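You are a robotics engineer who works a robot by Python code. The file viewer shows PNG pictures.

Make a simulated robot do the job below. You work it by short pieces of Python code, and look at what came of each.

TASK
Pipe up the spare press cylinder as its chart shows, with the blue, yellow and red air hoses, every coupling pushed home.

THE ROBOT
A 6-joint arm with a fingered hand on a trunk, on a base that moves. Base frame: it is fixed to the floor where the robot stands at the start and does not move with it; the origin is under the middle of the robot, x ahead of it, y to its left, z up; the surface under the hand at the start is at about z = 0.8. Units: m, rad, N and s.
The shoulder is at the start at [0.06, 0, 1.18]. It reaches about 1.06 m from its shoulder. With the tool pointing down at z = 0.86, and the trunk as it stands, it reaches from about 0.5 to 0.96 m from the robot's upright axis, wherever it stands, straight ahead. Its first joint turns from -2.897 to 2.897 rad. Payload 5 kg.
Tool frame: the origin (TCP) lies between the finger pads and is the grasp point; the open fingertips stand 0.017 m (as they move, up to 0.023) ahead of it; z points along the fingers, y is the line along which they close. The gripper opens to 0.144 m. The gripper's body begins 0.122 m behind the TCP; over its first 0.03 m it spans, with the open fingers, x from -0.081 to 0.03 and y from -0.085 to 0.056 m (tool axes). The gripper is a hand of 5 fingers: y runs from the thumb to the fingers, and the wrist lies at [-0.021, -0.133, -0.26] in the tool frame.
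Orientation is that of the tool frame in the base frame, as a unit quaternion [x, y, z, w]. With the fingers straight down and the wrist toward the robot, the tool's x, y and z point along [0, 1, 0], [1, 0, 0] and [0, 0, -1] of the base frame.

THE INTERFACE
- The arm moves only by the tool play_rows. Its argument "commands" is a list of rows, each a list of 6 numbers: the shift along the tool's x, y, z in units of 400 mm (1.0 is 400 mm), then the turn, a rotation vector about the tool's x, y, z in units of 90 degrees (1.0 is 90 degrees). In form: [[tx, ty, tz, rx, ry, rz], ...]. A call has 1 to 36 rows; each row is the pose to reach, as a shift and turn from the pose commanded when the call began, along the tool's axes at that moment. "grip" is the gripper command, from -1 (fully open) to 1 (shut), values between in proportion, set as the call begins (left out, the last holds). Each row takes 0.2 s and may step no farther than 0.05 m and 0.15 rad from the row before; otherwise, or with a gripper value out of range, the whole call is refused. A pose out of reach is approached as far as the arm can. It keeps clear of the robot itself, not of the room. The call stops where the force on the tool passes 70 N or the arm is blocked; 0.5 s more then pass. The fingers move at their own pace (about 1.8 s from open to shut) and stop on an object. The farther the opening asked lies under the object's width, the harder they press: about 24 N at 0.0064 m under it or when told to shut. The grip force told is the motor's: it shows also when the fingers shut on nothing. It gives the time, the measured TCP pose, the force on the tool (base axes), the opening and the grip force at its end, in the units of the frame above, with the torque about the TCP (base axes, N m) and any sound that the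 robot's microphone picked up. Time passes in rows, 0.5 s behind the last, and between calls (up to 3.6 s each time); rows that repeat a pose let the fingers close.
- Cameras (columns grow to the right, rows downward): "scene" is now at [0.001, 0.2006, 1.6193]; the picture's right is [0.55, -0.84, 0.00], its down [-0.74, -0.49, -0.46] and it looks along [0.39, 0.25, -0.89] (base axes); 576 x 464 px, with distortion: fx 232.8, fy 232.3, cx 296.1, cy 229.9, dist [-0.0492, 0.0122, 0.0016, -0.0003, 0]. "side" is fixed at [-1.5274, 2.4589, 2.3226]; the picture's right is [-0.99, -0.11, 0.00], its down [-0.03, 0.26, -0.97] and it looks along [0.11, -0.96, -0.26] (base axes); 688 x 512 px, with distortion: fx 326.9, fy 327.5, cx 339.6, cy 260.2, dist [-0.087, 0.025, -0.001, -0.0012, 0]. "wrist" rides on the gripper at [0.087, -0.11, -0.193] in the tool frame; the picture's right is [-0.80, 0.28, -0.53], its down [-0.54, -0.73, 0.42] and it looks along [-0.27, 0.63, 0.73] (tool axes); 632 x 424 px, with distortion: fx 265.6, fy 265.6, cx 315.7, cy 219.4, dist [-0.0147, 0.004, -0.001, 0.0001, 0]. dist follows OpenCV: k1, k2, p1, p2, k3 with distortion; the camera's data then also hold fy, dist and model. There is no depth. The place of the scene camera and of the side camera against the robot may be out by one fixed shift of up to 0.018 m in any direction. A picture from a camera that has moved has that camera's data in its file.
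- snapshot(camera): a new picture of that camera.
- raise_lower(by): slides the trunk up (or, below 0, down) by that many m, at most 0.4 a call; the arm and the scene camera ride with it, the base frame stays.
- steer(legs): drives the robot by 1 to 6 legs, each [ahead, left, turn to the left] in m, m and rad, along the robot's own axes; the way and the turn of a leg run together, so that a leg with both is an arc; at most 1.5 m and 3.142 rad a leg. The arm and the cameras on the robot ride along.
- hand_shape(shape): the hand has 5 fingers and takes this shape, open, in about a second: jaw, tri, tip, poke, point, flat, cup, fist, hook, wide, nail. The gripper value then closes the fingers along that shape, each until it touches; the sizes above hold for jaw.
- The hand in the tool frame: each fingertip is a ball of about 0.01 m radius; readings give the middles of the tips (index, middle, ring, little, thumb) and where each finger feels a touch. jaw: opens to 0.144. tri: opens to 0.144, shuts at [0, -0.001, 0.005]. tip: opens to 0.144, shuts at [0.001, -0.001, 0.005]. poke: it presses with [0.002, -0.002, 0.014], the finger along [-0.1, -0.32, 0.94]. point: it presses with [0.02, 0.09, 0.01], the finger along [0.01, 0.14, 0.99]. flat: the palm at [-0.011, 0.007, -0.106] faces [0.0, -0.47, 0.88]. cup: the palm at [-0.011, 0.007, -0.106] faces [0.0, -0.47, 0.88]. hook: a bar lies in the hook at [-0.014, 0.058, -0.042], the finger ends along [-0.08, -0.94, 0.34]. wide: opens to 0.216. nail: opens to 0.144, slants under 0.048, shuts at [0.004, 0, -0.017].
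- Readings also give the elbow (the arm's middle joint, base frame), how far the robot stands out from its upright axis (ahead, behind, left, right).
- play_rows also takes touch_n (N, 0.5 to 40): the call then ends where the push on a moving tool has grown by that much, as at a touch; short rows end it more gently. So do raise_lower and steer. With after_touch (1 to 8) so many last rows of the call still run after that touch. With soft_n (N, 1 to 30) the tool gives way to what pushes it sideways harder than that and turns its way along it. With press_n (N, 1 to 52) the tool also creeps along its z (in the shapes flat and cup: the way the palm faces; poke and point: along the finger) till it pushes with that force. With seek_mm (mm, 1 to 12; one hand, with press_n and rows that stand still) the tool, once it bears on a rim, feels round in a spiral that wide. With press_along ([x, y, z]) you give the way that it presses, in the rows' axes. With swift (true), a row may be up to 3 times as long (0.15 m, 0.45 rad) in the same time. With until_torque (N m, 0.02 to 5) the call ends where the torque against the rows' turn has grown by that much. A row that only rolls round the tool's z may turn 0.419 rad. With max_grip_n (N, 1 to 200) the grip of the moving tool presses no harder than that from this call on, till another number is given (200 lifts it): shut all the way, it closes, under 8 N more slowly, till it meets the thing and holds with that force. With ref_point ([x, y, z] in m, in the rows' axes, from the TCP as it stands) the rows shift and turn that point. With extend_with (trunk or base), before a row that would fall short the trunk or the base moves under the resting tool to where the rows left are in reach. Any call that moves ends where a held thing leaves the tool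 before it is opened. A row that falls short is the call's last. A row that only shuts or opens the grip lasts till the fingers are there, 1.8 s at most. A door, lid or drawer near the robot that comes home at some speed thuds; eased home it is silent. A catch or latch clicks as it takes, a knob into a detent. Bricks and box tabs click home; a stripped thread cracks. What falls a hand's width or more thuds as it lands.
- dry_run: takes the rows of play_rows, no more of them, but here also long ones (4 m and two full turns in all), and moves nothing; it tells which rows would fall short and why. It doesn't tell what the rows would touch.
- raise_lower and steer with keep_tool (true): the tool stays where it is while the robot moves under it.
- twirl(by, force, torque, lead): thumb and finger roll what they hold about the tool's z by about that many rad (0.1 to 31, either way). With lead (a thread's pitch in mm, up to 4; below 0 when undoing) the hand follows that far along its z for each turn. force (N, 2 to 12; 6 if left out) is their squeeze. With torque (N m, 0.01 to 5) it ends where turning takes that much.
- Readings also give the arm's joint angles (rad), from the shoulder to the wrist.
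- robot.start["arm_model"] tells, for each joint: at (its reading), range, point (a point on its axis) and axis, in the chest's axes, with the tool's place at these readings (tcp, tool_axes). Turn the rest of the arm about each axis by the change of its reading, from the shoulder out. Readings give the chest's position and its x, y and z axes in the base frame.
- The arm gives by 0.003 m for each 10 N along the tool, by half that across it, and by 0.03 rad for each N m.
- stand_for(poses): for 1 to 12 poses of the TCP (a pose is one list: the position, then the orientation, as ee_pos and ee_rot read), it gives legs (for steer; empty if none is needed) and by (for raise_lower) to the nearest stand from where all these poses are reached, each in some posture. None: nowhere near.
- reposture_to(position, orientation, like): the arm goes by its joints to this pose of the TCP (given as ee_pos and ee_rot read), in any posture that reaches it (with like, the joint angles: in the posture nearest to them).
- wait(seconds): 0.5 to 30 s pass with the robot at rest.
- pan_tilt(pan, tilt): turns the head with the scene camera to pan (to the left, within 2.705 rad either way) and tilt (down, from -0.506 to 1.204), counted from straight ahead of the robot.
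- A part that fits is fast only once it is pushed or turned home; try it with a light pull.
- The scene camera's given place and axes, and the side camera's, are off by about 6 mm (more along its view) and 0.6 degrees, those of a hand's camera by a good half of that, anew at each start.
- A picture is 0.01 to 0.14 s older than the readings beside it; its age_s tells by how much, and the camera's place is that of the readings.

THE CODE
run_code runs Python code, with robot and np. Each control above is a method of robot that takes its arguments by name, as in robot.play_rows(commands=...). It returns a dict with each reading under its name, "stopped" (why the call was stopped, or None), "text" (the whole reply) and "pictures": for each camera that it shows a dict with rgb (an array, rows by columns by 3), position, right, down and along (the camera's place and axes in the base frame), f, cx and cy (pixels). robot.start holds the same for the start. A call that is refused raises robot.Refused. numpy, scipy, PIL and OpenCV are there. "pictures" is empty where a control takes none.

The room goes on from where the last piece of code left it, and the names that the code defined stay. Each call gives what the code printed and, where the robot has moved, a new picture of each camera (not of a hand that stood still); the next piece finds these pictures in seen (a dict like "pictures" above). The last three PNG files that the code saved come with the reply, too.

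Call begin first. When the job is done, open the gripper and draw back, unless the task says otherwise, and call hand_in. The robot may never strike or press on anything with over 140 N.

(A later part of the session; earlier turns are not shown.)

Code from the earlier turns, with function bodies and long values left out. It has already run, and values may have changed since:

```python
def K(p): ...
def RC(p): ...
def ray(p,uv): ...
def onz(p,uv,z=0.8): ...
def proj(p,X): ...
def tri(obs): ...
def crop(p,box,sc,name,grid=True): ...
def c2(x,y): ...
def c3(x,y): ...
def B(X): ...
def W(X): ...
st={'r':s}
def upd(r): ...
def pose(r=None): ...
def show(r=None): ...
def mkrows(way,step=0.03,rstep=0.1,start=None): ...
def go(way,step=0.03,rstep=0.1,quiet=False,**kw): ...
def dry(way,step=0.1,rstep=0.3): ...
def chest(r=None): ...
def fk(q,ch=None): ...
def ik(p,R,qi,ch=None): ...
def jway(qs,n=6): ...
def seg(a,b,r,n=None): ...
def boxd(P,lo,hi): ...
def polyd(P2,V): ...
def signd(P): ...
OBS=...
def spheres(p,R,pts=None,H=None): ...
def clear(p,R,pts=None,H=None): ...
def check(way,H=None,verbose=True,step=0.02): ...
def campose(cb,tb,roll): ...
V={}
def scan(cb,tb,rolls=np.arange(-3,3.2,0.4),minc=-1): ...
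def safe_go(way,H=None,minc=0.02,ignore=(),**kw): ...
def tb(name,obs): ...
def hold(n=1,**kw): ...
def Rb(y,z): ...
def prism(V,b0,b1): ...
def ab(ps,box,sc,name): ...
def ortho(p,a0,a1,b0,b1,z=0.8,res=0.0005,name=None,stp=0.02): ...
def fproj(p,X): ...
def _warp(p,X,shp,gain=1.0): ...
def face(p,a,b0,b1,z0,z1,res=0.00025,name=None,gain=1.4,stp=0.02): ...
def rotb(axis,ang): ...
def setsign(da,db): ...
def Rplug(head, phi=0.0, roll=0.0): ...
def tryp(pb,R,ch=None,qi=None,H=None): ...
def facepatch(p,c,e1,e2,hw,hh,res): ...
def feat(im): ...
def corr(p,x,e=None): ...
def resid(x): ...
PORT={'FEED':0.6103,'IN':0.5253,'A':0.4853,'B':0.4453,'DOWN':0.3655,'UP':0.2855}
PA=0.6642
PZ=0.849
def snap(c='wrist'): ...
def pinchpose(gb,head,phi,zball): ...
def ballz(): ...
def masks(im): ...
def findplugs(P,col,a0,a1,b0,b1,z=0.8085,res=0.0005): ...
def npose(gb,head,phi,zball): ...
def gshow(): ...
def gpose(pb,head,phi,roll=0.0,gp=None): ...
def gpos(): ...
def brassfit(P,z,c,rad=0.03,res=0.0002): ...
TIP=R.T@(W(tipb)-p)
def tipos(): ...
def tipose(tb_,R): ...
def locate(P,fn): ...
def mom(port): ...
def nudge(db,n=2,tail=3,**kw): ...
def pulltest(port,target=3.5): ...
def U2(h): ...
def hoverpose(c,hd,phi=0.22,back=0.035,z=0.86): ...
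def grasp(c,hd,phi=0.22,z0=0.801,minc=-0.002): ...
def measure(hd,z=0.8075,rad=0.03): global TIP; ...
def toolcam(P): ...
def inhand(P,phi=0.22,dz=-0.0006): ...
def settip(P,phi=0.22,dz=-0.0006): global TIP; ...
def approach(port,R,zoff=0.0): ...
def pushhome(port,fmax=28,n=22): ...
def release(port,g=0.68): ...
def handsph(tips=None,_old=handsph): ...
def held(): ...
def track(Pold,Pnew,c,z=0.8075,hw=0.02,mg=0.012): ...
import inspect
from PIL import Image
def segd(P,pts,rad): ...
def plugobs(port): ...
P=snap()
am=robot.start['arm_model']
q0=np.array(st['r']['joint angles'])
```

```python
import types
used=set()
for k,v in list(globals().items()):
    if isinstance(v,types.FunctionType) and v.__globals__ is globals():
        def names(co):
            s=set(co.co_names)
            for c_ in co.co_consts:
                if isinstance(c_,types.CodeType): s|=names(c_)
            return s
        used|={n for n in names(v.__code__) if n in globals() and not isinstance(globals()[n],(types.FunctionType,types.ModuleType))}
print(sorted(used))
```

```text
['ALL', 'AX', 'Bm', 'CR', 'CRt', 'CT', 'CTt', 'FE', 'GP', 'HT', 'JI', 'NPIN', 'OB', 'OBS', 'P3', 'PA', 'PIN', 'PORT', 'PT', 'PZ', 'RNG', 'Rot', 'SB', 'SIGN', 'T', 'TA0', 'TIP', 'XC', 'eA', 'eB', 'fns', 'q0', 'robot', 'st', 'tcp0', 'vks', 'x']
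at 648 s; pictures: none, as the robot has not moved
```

```python
q0=np.array(am['at']);QN=np.array(st['r']['joint angles'])
print(fk(QN)[0],pose()[0])
def sweep(pos,hds,phi=0,roll=0,qs=None):
    q_=np.array(st['r']['joint angles']) if qs is None else qs
    for hd in hds:
        p_,R_=gpose(pos,hd,phi,roll);q_,e_=ik(p_,R_,q_);c_=clear(p_,R_,fk(q_)[2])
        print(round(hd,2),q_.round(2),round(e_,4),{k:round(v,3) for k,v in c_.items() if v<0.03 and k!='bench'})
for pos in ([0.545,0.29,0.811],[0.56,0.25,1.15]):
  print(pos)
  for sgn in (1,-1): sweep(pos,np.arange(0,4.01,0.25)*sgn)
```

```text
[0.2646 0.5051 1.1052] [0.2612 0.5049 1.1041]
[0.545, 0.29, 0.811]
0.0 [-0.06  0.72  0.    2.01 -1.28  0.9   2.3 ] 0.0 {'sign': 0.028, 'ribR': 0.028}
0.25 [-0.05  0.68  0.    2.12 -1.51  0.77  2.37] 0.0 {'sign': 0.003, 'ribR': 0.022}
0.5 [-0.    0.64  0.    2.2  -1.81  0.65  2.47] 0.0 {'sign': -0.024, 'ribR': 0.01}
0.75 [ 0.06  0.61  0.    2.27 -2.2   0.57  2.62] 0.0 {'sign': -0.046, 'ribR': -0.021}
1.0 [ 0.14  0.6   0.    2.31 -2.65  0.52  2.78] 0.0 {'sign': -0.06, 'ribR': -0.037, 'foot': 0.025}
1.25 [ 0.18  0.59  0.    2.29 -2.86  0.44  2.78] 0.0192 {'sign': -0.053, 'ribR': -0.025, 'foot': 0.02}
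1.5 [ 0.17  0.58  0.    2.24 -2.86  0.3   2.64] 0.0526 {'sign': -0.043, 'ribR': -0.006, 'foot': 0.018}
1.75 [ 0.16  0.58  0.    2.18 -2.86  0.15  2.49] 0.0835 {'sign': -0.028, 'ribR': -0.025, 'foot': 0.019}
2.0 [ 0.45  0.66  0.    2.16  1.66  0.57 -2.75] 0.0 {'sign': -0.007, 'ribR': -0.009, 'foot': 0.022}
2.25 [ 0.48  0.7   0.    2.06  1.27  0.68 -2.66] 0.0 {'sign': -0.01, 'ribR': 0.025, 'foot': 0.028}
2.5 [ 0.48  0.75  0.    1.95  0.95  0.82 -2.64] 0.0 {'sign': -0.005}
2.75 [ 0.47  0.8   0.    1.84  0.69  0.97 -2.68] 0.0 {'sign': 0.023, 'units': 0.03}
3.0 [ 0.45  0.85  0.    1.72  0.48  1.12 -2.77] 0.0 {}
3.25 [ 0.42  0.9   0.    1.62  0.28  1.27 -2.88] 0.0 {}
3.5 [ 0.37  0.94  0.    1.52  0.1   1.4  -3.  ] 0.0026 {}
3.75 [ 0.28  0.95  0.    1.48 -0.06  1.43 -3.  ] 0.0344 {}
4.0 [ 0.19  0.94  0.    1.51 -0.19  1.4  -3.  ] 0.0666 {'foot': 0.029}
-0.0 [-0.06  0.72  0.    2.01 -1.28  0.9   2.3 ] 0.0 {'sign': 0.028, 'ribR': 0.028}
-0.25 [-0.06  0.77  0.    1.9  -1.11  1.05  2.28] 0.0 {}
-0.5 [-0.05  0.82  0.    1.79 -0.98  1.19  2.28] 0.0 {}
-0.75 [-0.02  0.87  0.    1.68 -0.87  1.33  2.31] 0.0 {'ribR': 0.026}
-1.0 [ 0.02  0.92  0.    1.58 -0.78  1.46  2.36] 0.0 {'ribR': 0.026}
-1.25 [ 0.06  0.96  0.    1.49 -0.69  1.56  2.44] 0.0 {'foot': 0.025}
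-1.5 [ 0.11  0.99  0.    1.42 -0.6   1.63  2.54] 0.0 {'chart': 0.024, 'foot': 0.023}
-1.75 [ 0.16  1.01  0.    1.38 -0.49  1.67  2.65] 0.0 {'chart': 0.019, 'foot': 0.023}
-2.0 [ 0.22  1.02  0.    1.37 -0.37  1.66  2.79] 0.0 {'chart': 0.023, 'ribR': 0.029, 'foot': 0.025}
-2.25 [ 0.27  1.01  0.    1.39 -0.23  1.61  2.94] 0.0 {'ribR': 0.03, 'foot': 0.029}
-2.5 [ 0.35  1.    0.    1.42 -0.09  1.59  3.  ] 0.021 {}
-2.75 [0.44 0.97 0.   1.52 0.12 1.49 3.  ] 0.0527 {}
-3.0 [0.52 0.89 0.   1.74 0.43 1.26 3.  ] 0.0752 {}
-3.25 [0.54 0.82 0.   1.94 0.79 1.04 3.  ] 0.0832 {}
-3.5 [0.53 0.77 0.   2.07 1.13 0.89 3.  ] 0.0803 {'sign': 0.027, 'units': 0.03}
-3.75 [0.51 0.74 0.   2.16 1.45 0.8  3.  ] 0.0715 {'sign': -0.002}
-4.0 [0.47 0.7  0.   2.23 1.76 0.73 3.  ] 0.0599 {'sign': -0.013, 'ribR': 0.029, 'foot': 0.03}
[0.56, 0.25, 1.15]
0.0 [ 0.02  0.13  0.    1.86 -1.12  1.47  1.39] 0.0 {}
0.25 [ 0.04  0.04  0.    1.96 -1.07  1.25  1.27] 0.0 {}
0.5 [ 0.09 -0.03  0.    2.04 -0.99  1.03  1.1 ] 0.0 {}
0.75 [ 0.16 -0.09  0.    2.09 -0.83  0.81  0.85] 0.0 {}
1.0 [ 0.24 -0.12  0.    2.12 -0.56  0.64  0.45] 0.0 {}
1.25 [ 0.33 -0.12  0.    2.12 -0.15  0.57 -0.14] 0.0 {}
1.5 [ 0.41 -0.08  0.    2.09  0.22  0.64 -0.76] 0.0 {}
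1.75 [ 0.47 -0.03  0.    2.03  0.4   0.8  -1.24] 0.0 {}
2.0 [ 0.51  0.05  0.    1.94  0.43  1.   -1.59] 0.0 {}
2.25 [ 0.54  0.14  0.    1.84  0.38  1.21 -1.88] 0.0 {}
2.5 [ 0.54  0.23  0.    1.73  0.29  1.42 -2.14] 0.0 {}
2.75 [ 0.53  0.32  0.    1.61  0.17  1.63 -2.38] 0.0 {}
3.0 [ 0.5   0.4   0.    1.49  0.02  1.84 -2.62] 0.0 {}
3.25 [ 0.47  0.48  0.    1.37 -0.15  2.04 -2.88] 0.0 {}
3.5 [ 0.4   0.5   0.    1.34 -0.27  2.1  -3.  ] 0.028 {}
3.75 [ 0.3   0.46  0.    1.4  -0.34  2.02 -3.  ] 0.0779 {}
4.0 [ 0.2   0.41  0.    1.48 -0.42  1.92 -3.  ] 0.1245 {}
-0.0 [ 0.02  0.13  0.    1.86 -1.12  1.47  1.39] 0.0 {}
-0.25 [ 0.01  0.21  0.    1.74 -1.15  1.68  1.49] 0.0 {}
-0.5 [ 0.03  0.3   0.    1.62 -1.17  1.88  1.56] 0.0 {}
-0.75 [ 0.05  0.39  0.    1.5  -1.19  2.08  1.62] 0.0 {}
-1.0 [ 0.08  0.47  0.    1.39 -1.21  2.27  1.68] 0.0 {}
-1.25 [ 0.12  0.54  0.    1.28 -1.22  2.45  1.75] 0.0 {}
-1.5 [ 0.17  0.59  0.    1.2  -1.22  2.6   1.83] 0.0 {}
-1.75 [ 0.22  0.63  0.    1.14 -1.17  2.7   1.96] 0.0 {}
-2.0 [ 0.27  0.64  0.    1.12 -1.04  2.7   2.17] 0.0 {}
-2.25 [ 0.32  0.64  0.    1.13 -0.83  2.6   2.46] 0.0 {}
-2.5 [ 0.37  0.6   0.    1.18 -0.6   2.44  2.78] 0.0 {}
-2.75 [ 0.43  0.59  0.    1.21 -0.43  2.35  3.  ] 0.0142 {}
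-3.0 [ 0.5   0.66  0.    1.09 -0.46  2.51  3.  ] 0.0637 {}
-3.25 [ 0.52  0.84  0.    0.78 -0.69  2.86  3.  ] 0.1096 {}
-3.5 [ 0.6   0.83  0.    0.82 -0.64  2.86  3.  ] 0.1585 {}
-3.75 [ 0.68  0.8   0.    0.88 -0.58  2.86  3.  ] 0.2137 {}
-4.0 [ 0.77  0.77  0.    0.97 -0.52  2.86  3.  ] 0.2708 {}
at 648 s; pictures: none, as the robot has not moved
```

```python
hold(3,grip=0.66)
r=safe_go([gpose([0.535,0.24,0.98],-0.5,0),hoverpose([0.547,0.243],-0.5,0.0,0.035,0.875)],step=0.015,minc=0.015)
P=snap();Image.fromarray(P['rgb']).resize((1264,848),Image.LANCZOS).save('w.png');V['y2']=P
i1=ortho(P,0.49,0.63,0.17,0.35,0.8078,0.00025,None,0.01);i2=ortho(V['ov1'],0.49,0.63,0.17,0.35,0.8078,0.00025,None,0.01)
o=Image.new('RGB',(i1.size[0]*2,i1.size[1]));o.paste(i1,(0,0));o.paste(i2,(i1.size[0],0));o.save('o.png')
print(B(P['position']),B(V['ov1']['position']))
```

```text
min clear {'sign': 0.014, 'chart': 0.066, 'legR': 0.134, 'bench': 0.066, 'ribR': 0.034, 'foot': 0.072, 'units': 0.109, 'plate': 0.068, 'handle': 0.061, 'pDOWN': 0.1} ikerr 0.0 q end [ 0.01  0.63  0.    1.93 -1.    1.22  2.21]
NOT MOVED every row is in reach
fingertips at the last pose, as now bent (base frame): [[0.253, 0.496, 0.879], [0.234, 0.522, 0.93], [0.211, 0.523, 0.942], [0.195, 0.522, 0.951], [0.246, 0.542, 0.881]]
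[0.6031 0.3496 1.2956] [0.6032 0.3497 1.2954]
at 649 s; pictures: scene, wrist, side, w.png, o.png
```

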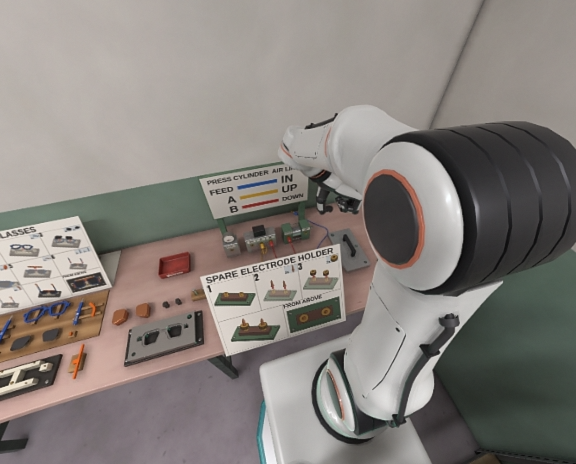

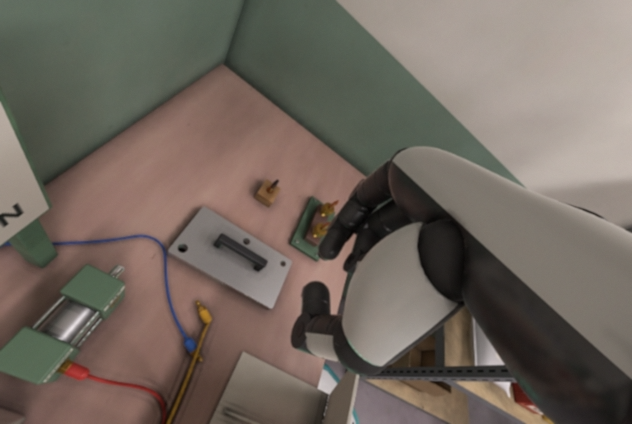

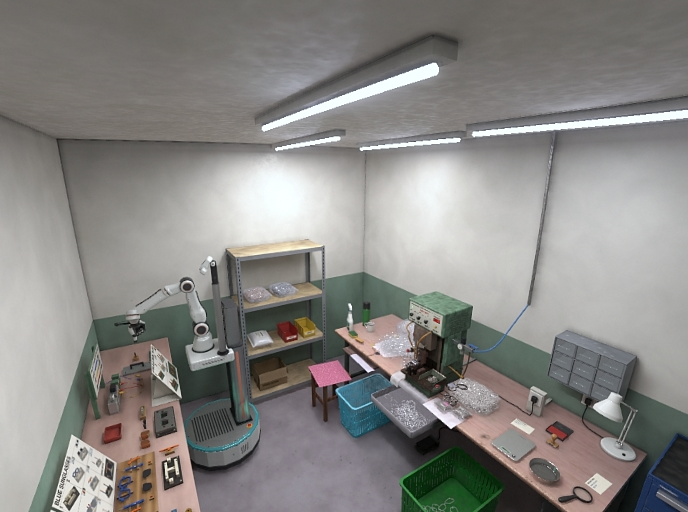

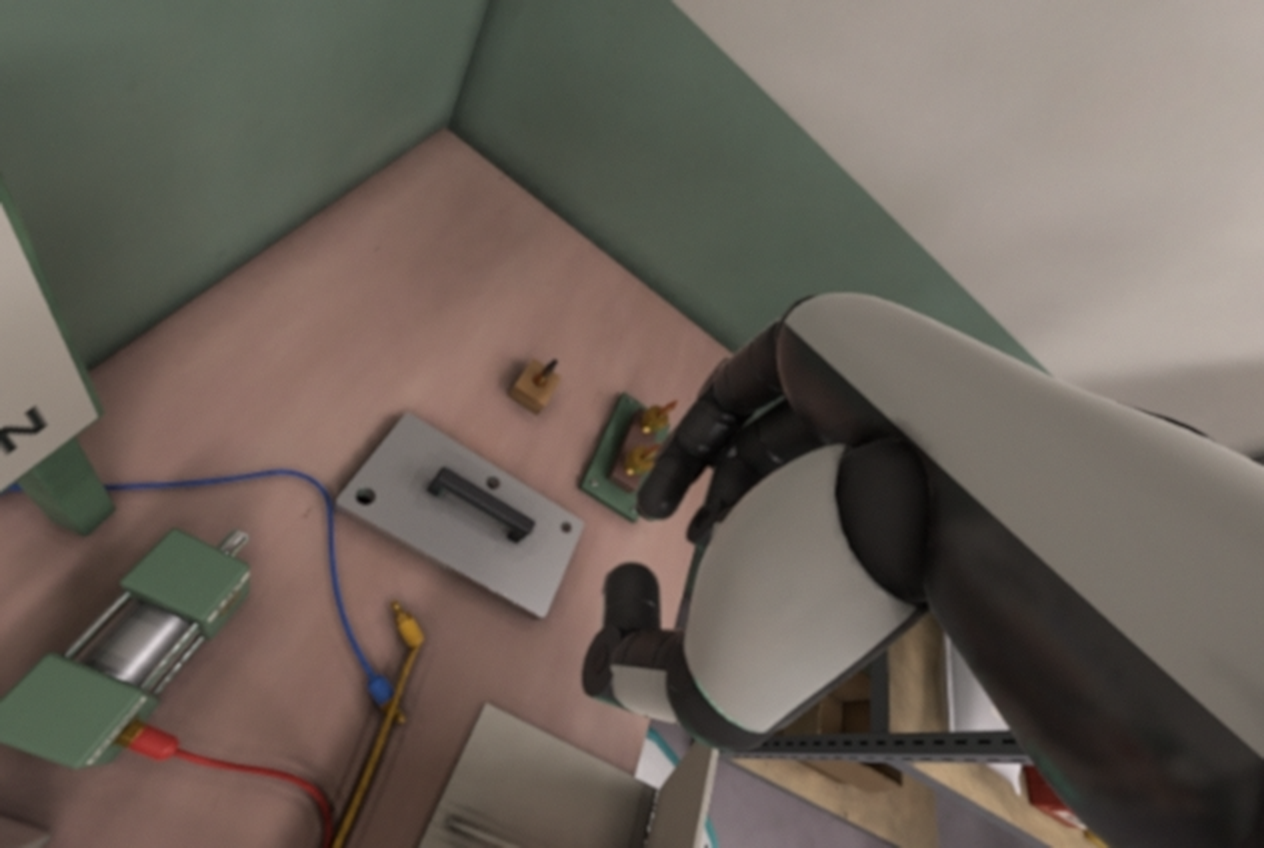

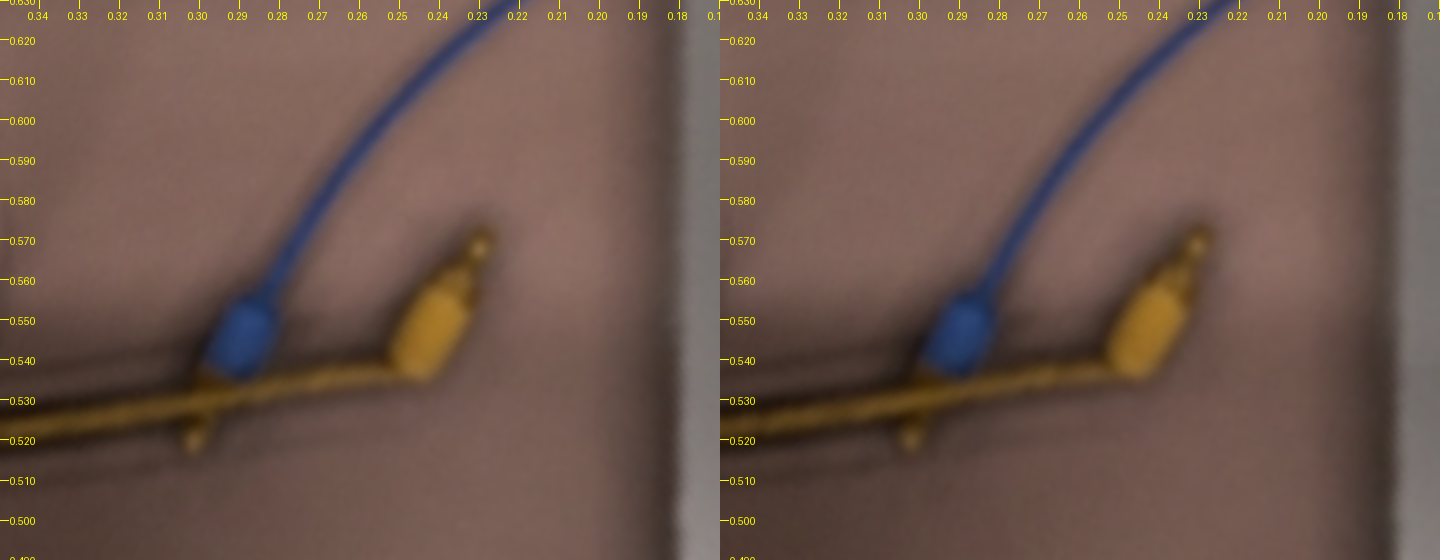

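```python
r=safe_go([gpose([0.55,0.235,1.0],-0.5,0),hoverpose([0.547,0.243],-0.5,0.0,0.012,0.885)],step=0.015,minc=0.015)
P=snap();Image.fromarray(P['rgb']).resize((1264,848),Image.LANCZOS).save('w.png');V['y2']=P
i1=ortho(P,0.49,0.63,0.17,0.35,0.8078,0.00025,None,0.01);i2=ortho(V['ov1'],0.49,0.63,0.17,0.35,0.8078,0.00025,None,0.01)
o=Image.new('RGB',(i1.size[0]*2,i1.size[1]));o.paste(i1,(0,0));o.paste(i2,(i1.size[0],0));o.save('o.png')
print(B(P['position']),B(V['ov1']['position']))
```

```text
min clear {'sign': 0.028, 'chart': 0.052, 'legR': 0.123, 'bench': 0.076, 'ribR': 0.058, 'foot': 0.094, 'units': 0.091, 'plate': 0.07, 'handle': 0.058, 'pDOWN': 0.094} ikerr 0.0 q end [ 0.03  0.64  0.    1.86 -1.01  1.26  2.15]
stop: None | t 652.9 | bench pos [0.5312 0.2493 0.8724] | F [-0.4  0.  -0.1] T [ 0.02 -0.    0.02] | gap 0.0237 0.0
   axes(bench) x [ 0.877 -0.481 -0.004] y [-0.481 -0.877 -0.   ] z [-0.003  0.002 -1.   ] q [0.037, 0.639, 0.0, 1.859, -1.005, 1.269, 2.133]
[0.6615 0.3019 1.0639] [0.6032 0.3497 1.2954]
at 653 s; pictures: scene, wrist, side, w.png, o.png
```

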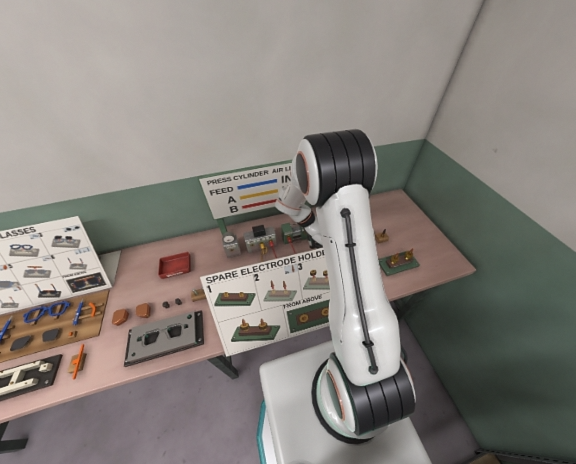

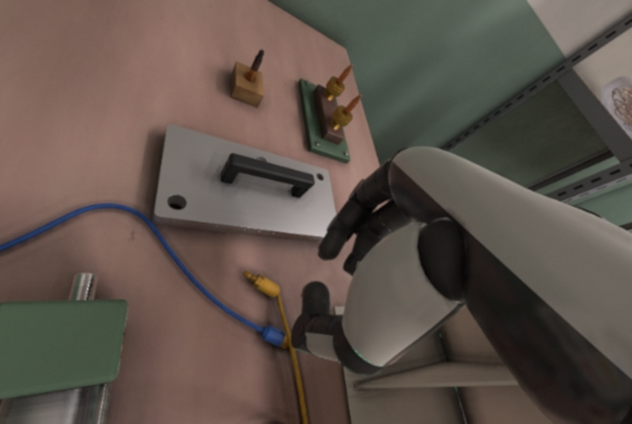

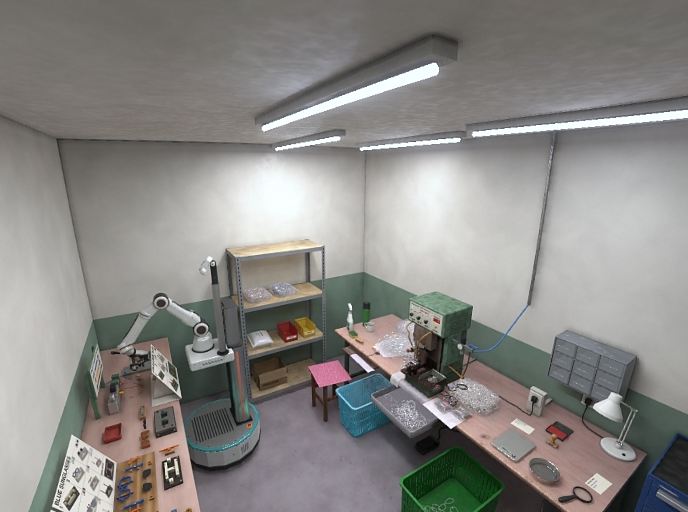

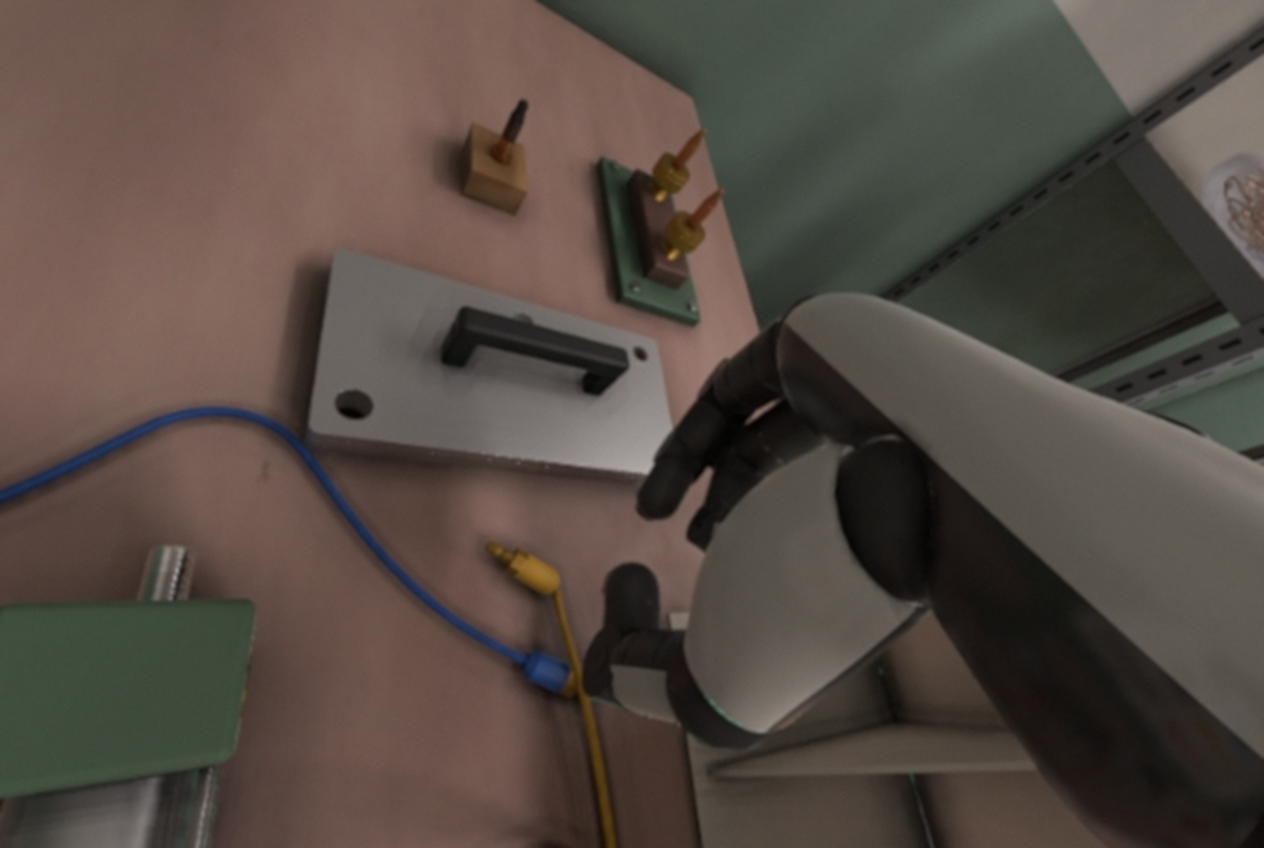

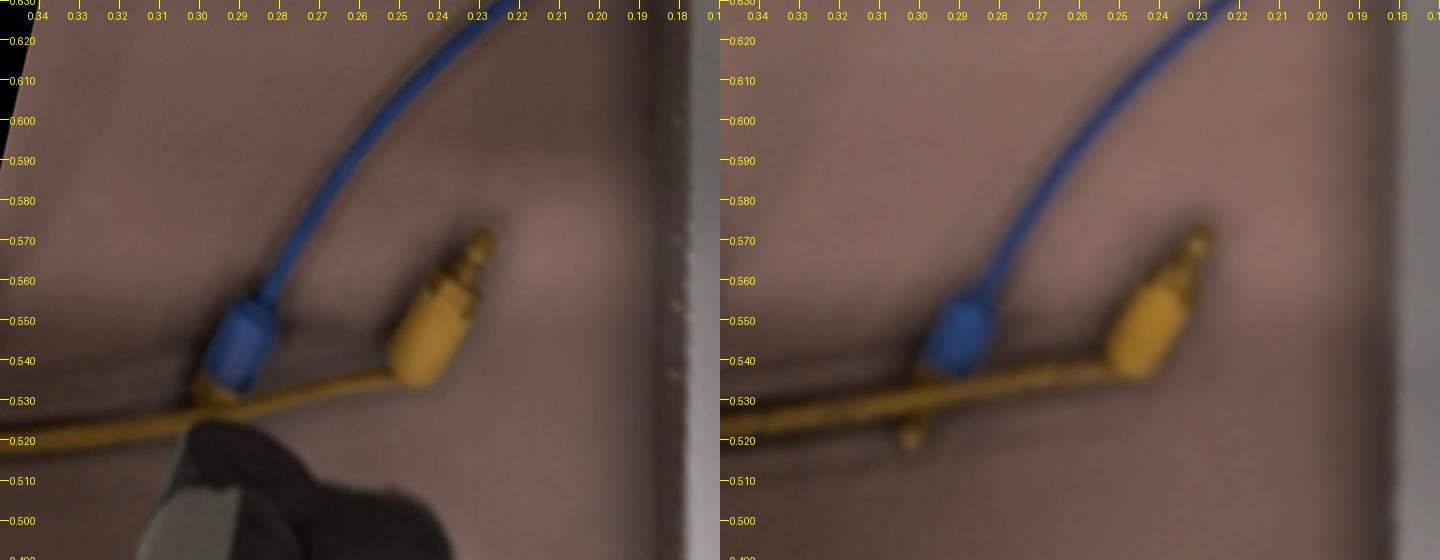

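```python
tipY=np.array([0.5720,0.2280]);hdY=-0.49
cY=tipY-0.029*U2(hdY);print(cY)
ok=grasp(cY,-0.54,0.0);print(ok)
P=snap();Image.fromarray(np.clip(P['rgb']*1.4,0,255).astype(np.uint8)).crop((220,190,420,370)).resize((1100,990),Image.BICUBIC).save('w.png')
```

```text
[0.5464 0.2416]
min clear {'sign': 0.063, 'chart': 0.052, 'legR': 0.082, 'bench': 0.027, 'ribR': 0.06, 'foot': 0.059, 'units': 0.074, 'knob': 0.149, 'plate': 0.026, 'handle': 0.029, 'pB': 0.147, 'pDOWN': 0.08} ikerr 0.0 q end [ 0.05  0.77  0.    1.79 -1.    1.22  2.21]
stop: None | t 654.2 | bench pos [0.5429 0.2429 0.8229] | F [0.3 0.4 0.3] T [ 0.02 -0.01 -0.02] | gap 0.0237 0.1
   axes(bench) x [ 0.859 -0.513 -0.002] y [-0.513 -0.859 -0.   ] z [-0.002  0.001 -1.   ] q [0.049, 0.777, 0.0, 1.777, -0.998, 1.225, 2.201]
min clear {'sign': 0.084, 'chart': 0.052, 'legR': 0.071, 'bench': -0.0, 'ribR': 0.06, 'foot': 0.033, 'units': 0.074, 'knob': 0.128, 'plate': 0.004, 'handle': 0.028, 'green': 0.15, 'pB': 0.145, 'pDOWN': 0.077} ikerr 0.0 q end [ 0.05  0.83  0.    1.76 -1.    1.18  2.25]
 pre [0.5465 0.2407 0.8143] None
 down [0.5459 0.2413 0.8082] [[0.0092, 0.0156, -0.0061], None, None, None, None] [-0.2623 -0.1767  2.9   ]
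 shut [0.5472 0.2415 0.8078] [-0.0492 -0.7194  2.8   ]
  gap 0.0094 touch [[0.0056, 0.0058, -0.0131], None, None, None, [0.0043, -0.0073, -0.0154]] heard None
True
at 662 s; pictures: scene, wrist, side, w.png
```

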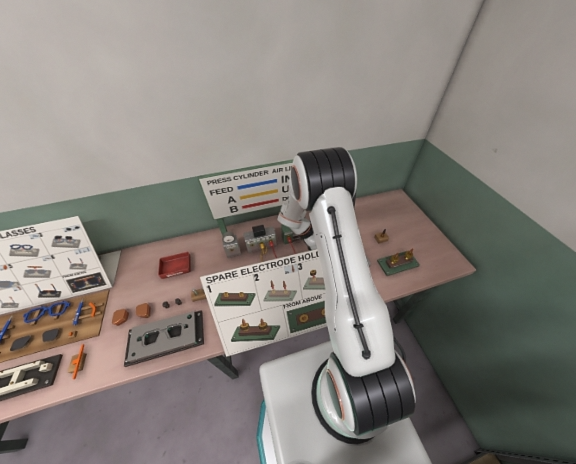

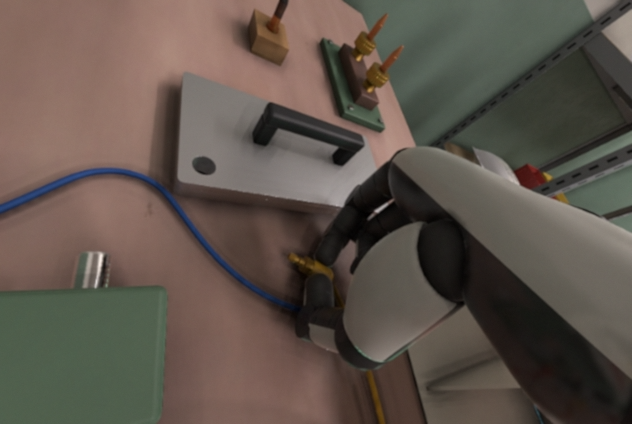

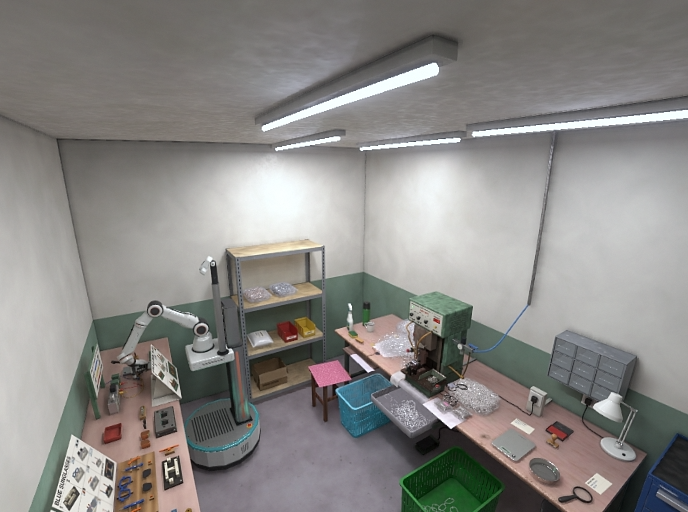

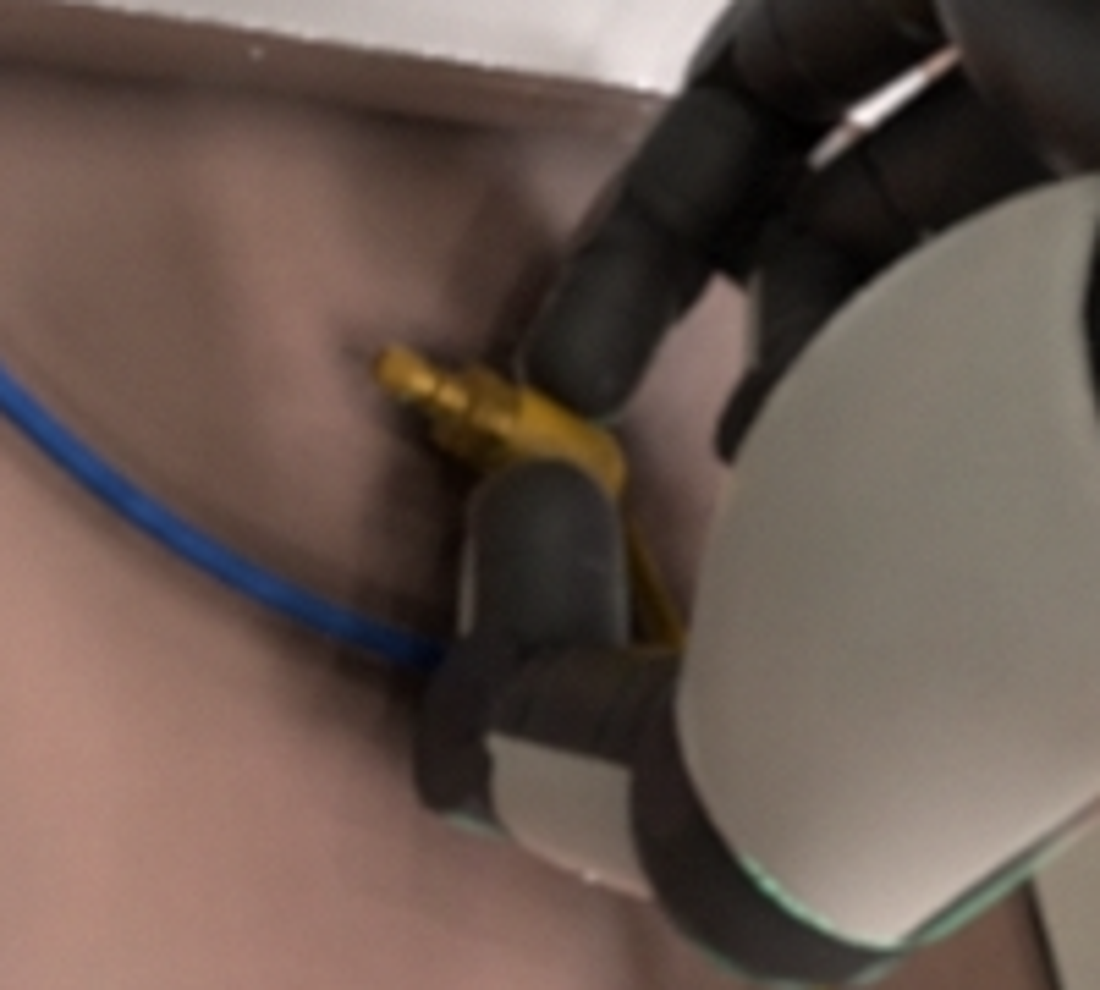

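```python
g=gpos()
for ph in (0.1,0.16,0.22):
    p_,R_=gpose(g,-0.54,ph);q_,e_=ik(p_,R_,np.array(st['r']['joint angles']));c_=clear(p_,R_,fk(q_)[2]);print(ph,q_.round(2),{k:round(v,3) for k,v in c_.items() if v<0.05})
for dep in (-0.014,0.014):
    p_,R_=tipose([PA+dep,PORT['UP'],PZ],Rplug(0,0.22));q_,e_=ik(p_,R_,np.array(st['r']['joint angles']));c_=clear(p_,R_,fk(q_)[2]);print(dep,q_.round(2),{k:round(v,3) for k,v in c_.items() if v<0.05})
P=snap();inhand(P,0.0);
```

```text
0.1 [ 0.02  0.81  0.    1.83 -1.07  1.1   2.43] {'bench': -0.0, 'ribR': 0.048, 'foot': 0.03, 'plate': 0.003, 'handle': 0.035}
0.16 [ 0.01  0.8   0.    1.87 -1.12  1.06  2.55] {'bench': -0.0, 'ribR': 0.041, 'foot': 0.026, 'plate': 0.003, 'handle': 0.035}
0.22 [-0.01  0.79  0.    1.91 -1.18  1.03  2.67] {'sign': 0.047, 'bench': -0.0, 'ribR': 0.034, 'foot': 0.022, 'plate': 0.004, 'handle': 0.036}
-0.014 [-0.05  0.69  0.    1.96 -1.4   0.84  2.5 ] {'bench': 0.041, 'units': 0.031, 'pDOWN': 0.022}
0.014 [-0.05  0.73  0.    1.86 -1.36  0.86  2.42] {'chart': 0.034, 'bench': 0.041, 'units': 0.003, 'pDOWN': 0.017}
 tip ahead 0.0306 side 0.0028 width 0.0076 TIP [ 0.0346 -0.0038 -0.0134]
at 662 s; pictures: none, as the robot has not moved
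```

```python
hold(4,press_n=3,grip=1,max_grip_n=2);gshow();print(gpos())
r=go([gpose(gpos(),-0.54,0.22)],rstep=0.015,press_n=3);gshow();print(gpos())
hold(4,press_n=3,grip=1,max_grip_n=6);gshow()
Pl=snap();inhand(Pl,0.22)
hold(4,grip=1,max_grip_n=14);gshow()
g=gpos()
r=go([gpose([g[0],g[1],0.84],-0.54,0.22)],step=0.004);gshow()
P=snap();Image.fromarray(P['rgb']).resize((1264,848),Image.LANCZOS).save('w.png')
Image.fromarray(settip(P)).save('o.png');print(TIP,tipos())
```

```text
gap 0.0084 touch [[0.0063, 0.0058, -0.011], None, None, None, [0.004, -0.0074, -0.0147]] heard None
[0.5477 0.2415 0.8081]
stop: None | t 666.1 | bench pos [0.5453 0.2412 0.7938] | F [-1.  -0.8  5.1] T [ 0.05 -0.01  0.  ] | gap 0.0087 2.4
   axes(bench) x [ 0.838 -0.5    0.219] y [-0.512 -0.859 -0.001] z [ 0.189 -0.111 -0.976] q [-0.002, 0.794, 0.0, 1.908, -1.175, 1.028, 2.66]
  gap 0.0087 touch [[0.0026, 0.0063, -0.0128], None, None, None, [-0.001, -0.0156, -0.0156]] heard None
[0.5465 0.2416 0.8083]
  gap 0.0078 touch [[0.0039, 0.0053, -0.0138], None, None, None, [0.0006, -0.0116, -0.0149]] heard None
 tip ahead 0.0301 side 0.0034 width 0.0078 TIP [ 0.0332 -0.0044 -0.0068]
  gap 0.0067 touch [[0.0036, 0.0047, -0.014], None, None, None, [0.0013, -0.0102, -0.0165]] heard None
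stop: None | t 670.2 | bench pos [0.545  0.2405 0.8249] | F [ 0.1  0.4 -0.2] T [0.04 0.03 0.03] | gap 0.0061 14.2
   axes(bench) x [ 0.839 -0.5    0.217] y [-0.512 -0.859  0.001] z [ 0.186 -0.112 -0.976] q [-0.002, 0.717, 0.0, 1.934, -1.157, 1.068, 2.599]
  gap 0.0061 touch [[0.0044, 0.0046, -0.0138], None, None, None, [0.0037, -0.0072, -0.0151]] heard None
 tip ahead 0.03 side 0.0037 width 0.0067 TIP [ 0.0331 -0.0047 -0.0069]
[ 0.0331 -0.003  -0.0069] [0.573  0.2273 0.8388]
at 670 s; pictures: scene, wrist, side, w.png, o.png
```

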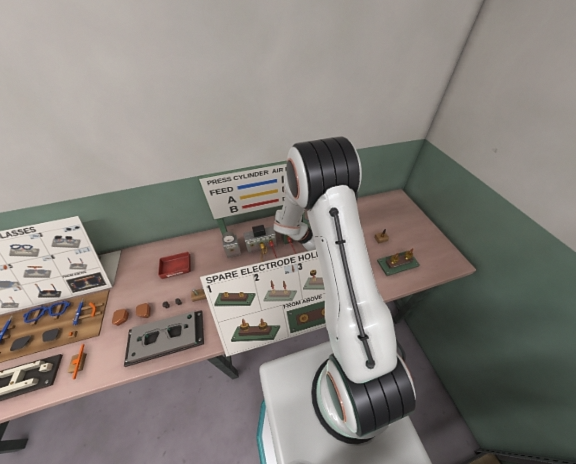

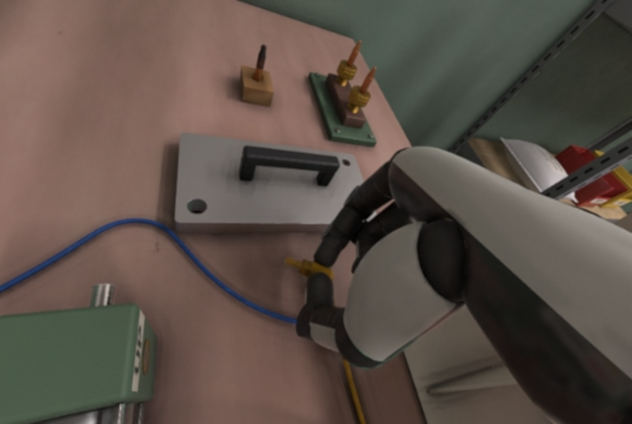

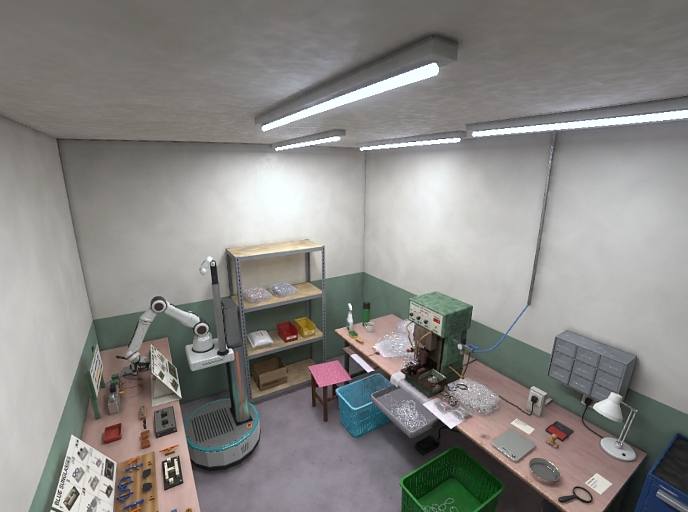

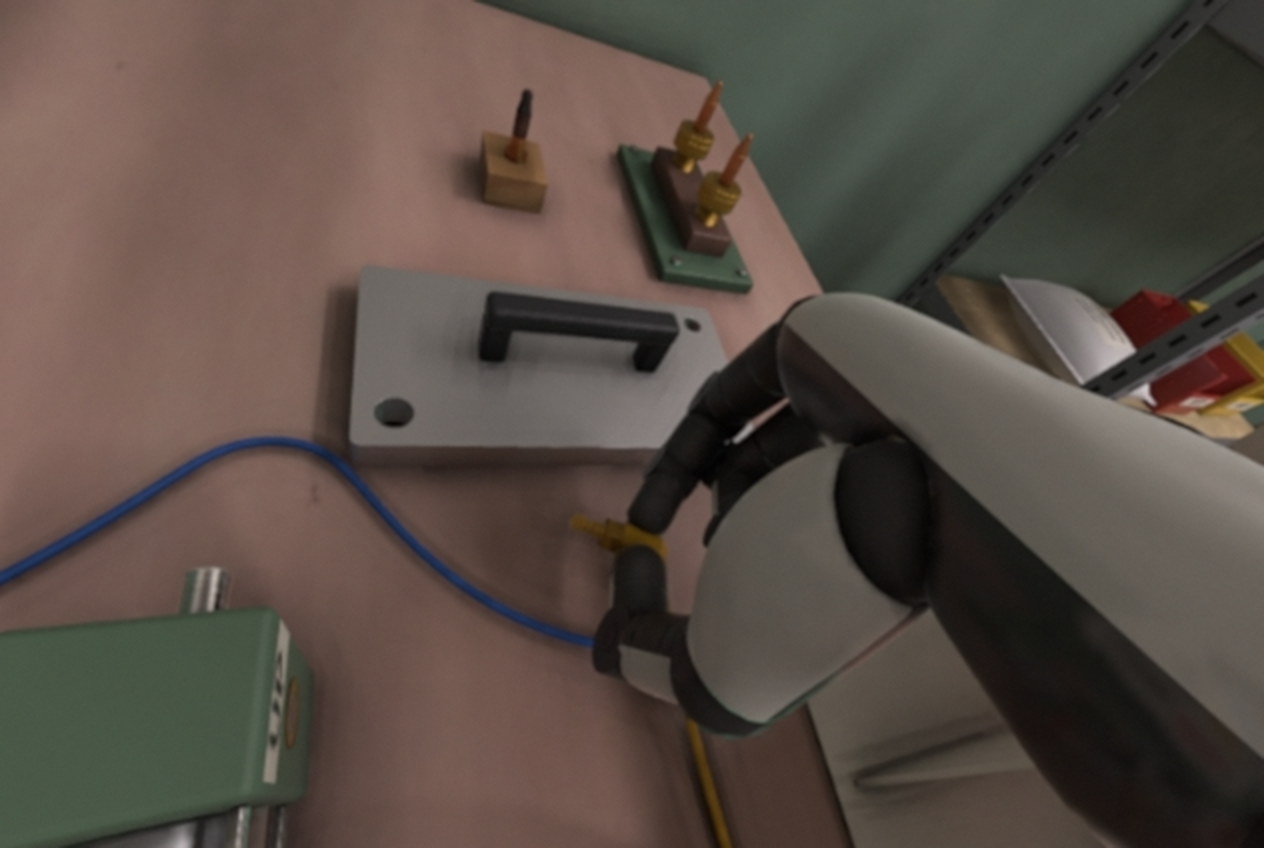

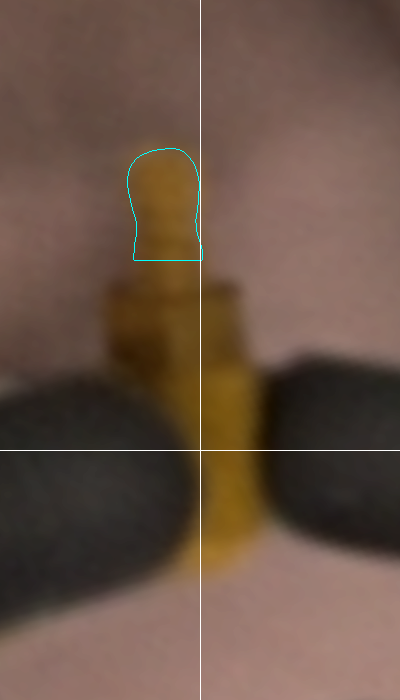

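```python
RI=Rplug(-0.06,0.22,0)
r=safe_go([gpose([0.56,0.25,0.885],-0.45,0.22),tipose([PA-0.03,PORT['UP'],0.885],RI),tipose([PA-0.016,PORT['UP'],PZ],RI)],step=0.007,rstep=0.04,minc=0.005)
gshow()
P=snap();Image.fromarray(settip(P)).save('o.png');print(tipos())
Image.fromarray(P['rgb']).resize((1264,848),Image.LANCZOS).save('w.png')
```

```text
min clear {'sign': 0.062, 'chart': 0.059, 'legR': 0.132, 'bench': 0.04, 'ribR': 0.041, 'foot': 0.068, 'units': 0.034, 'knob': 0.114, 'plate': 0.046, 'handle': 0.042, 'pB': 0.091, 'pDOWN': 0.023, 'pA': 0.129} ikerr 0.0 q end [-0.06  0.69  0.    1.94 -1.36  0.88  2.49]
stop: None | t 675.2 | bench pos [0.6176 0.2848 0.8352] | F [-0.4  0.   0.1] T [ 0.01 -0.02  0.02] | gap 0.0061 13.9
   axes(bench) x [ 0.973 -0.063  0.22 ] y [-0.064 -0.998  0.001] z [ 0.22  -0.015 -0.975] q [-0.058, 0.698, 0.0, 1.934, -1.36, 0.878, 2.492]
  gap 0.0061 touch [[0.0039, 0.0048, -0.0139], None, None, None, [0.0026, -0.008, -0.0151]] heard None
 tip ahead 0.0299 side 0.0038 width 0.0069 TIP [ 0.033  -0.0048 -0.0069]
[0.6485 0.2859 0.8492]
at 675 s; pictures: scene, wrist, side, o.png, w.png
```

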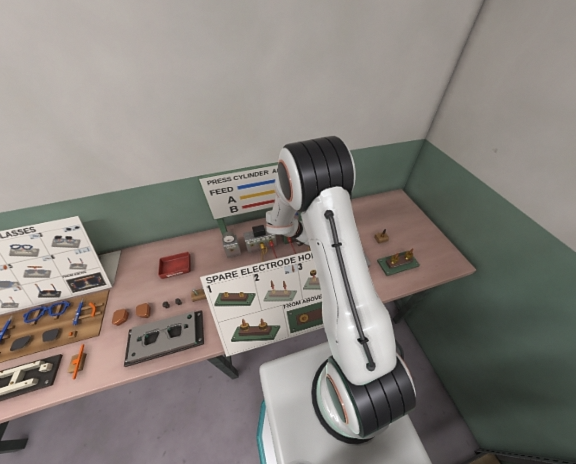

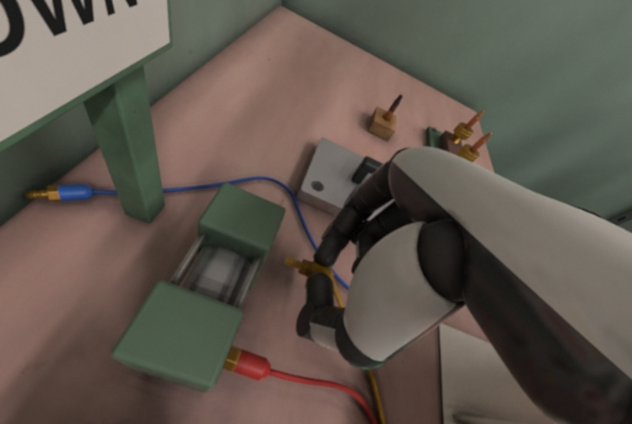

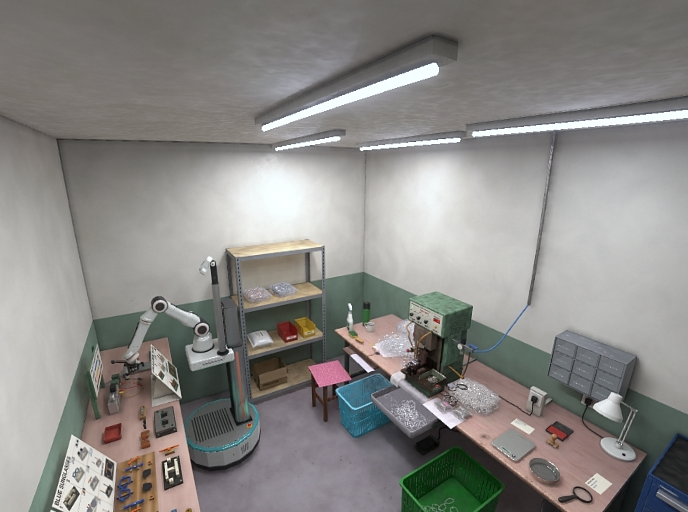

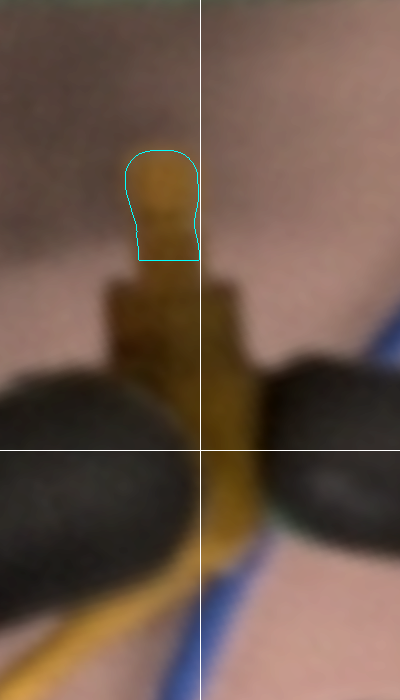

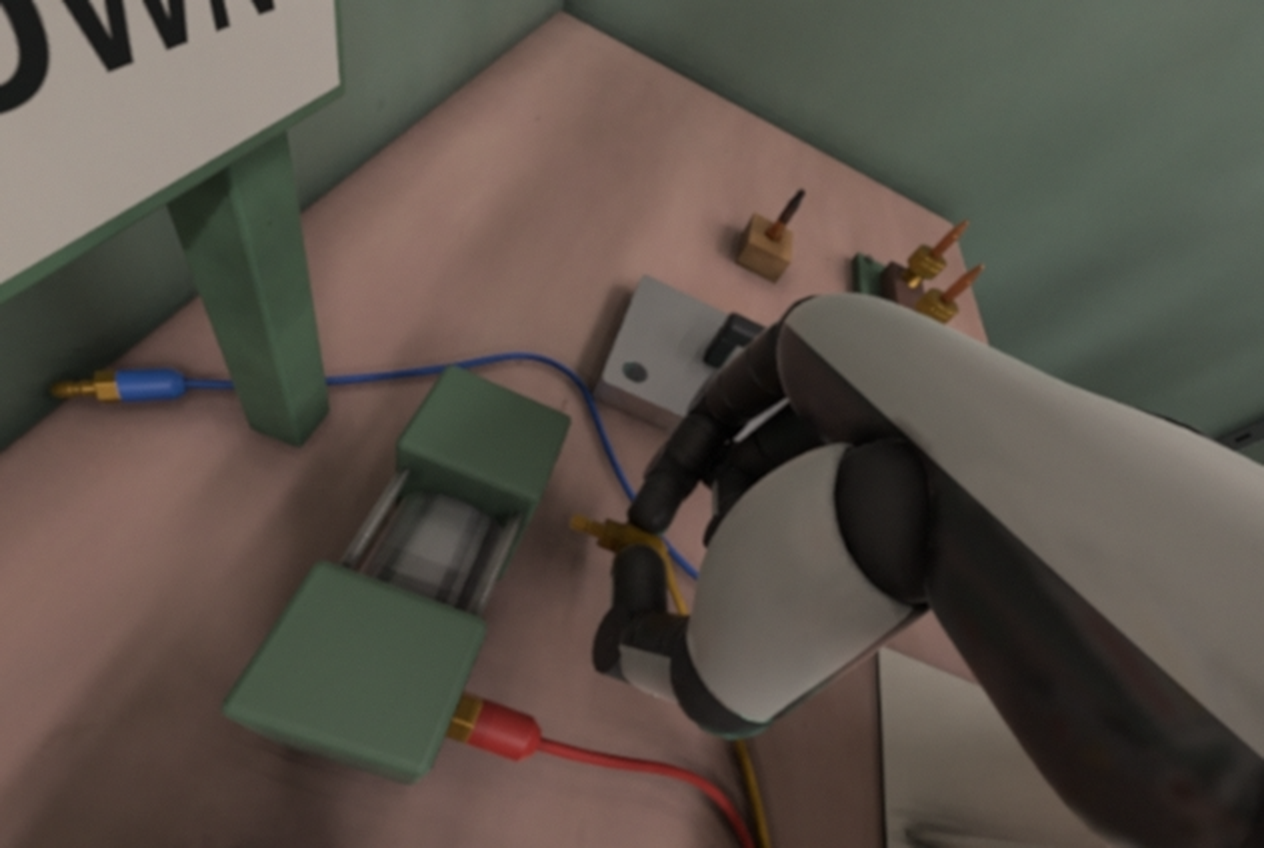

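```python
d=approach('UP',RI);print('depth',d)
P=snap()
def bright(P,k=1.7):
    Q_=dict(P);Q_['rgb']=np.clip(P['rgb']*k,0,255).astype(np.uint8);return Q_
ortho(bright(P),0.615,0.675,0.25,0.33,0.849,0.00008,'o.png',0.005)
```

```text
at [0.6602 0.2861 0.849 ]
  tip [0.6682 0.2853 0.8481] F [-0.9 -0.3  0.9] M [-0.029 -0.005 -0.021] gap 0.0061 heard None stopped in row 16: the force on the tool changed by as much as was asked; the commanded pose now lies on the row's line, as far along as the tool got [ 0.0056  0.0121 -0.0151  0.0023 -0.0156 -0.0173]
  gap 0.0061 touch [[0.0044, 0.0057, -0.0143], None, None, None, [0.0036, -0.0067, -0.0145]] heard None
depth 0.003988015184717586
at 680 s; pictures: scene, wrist, side, o.png
```

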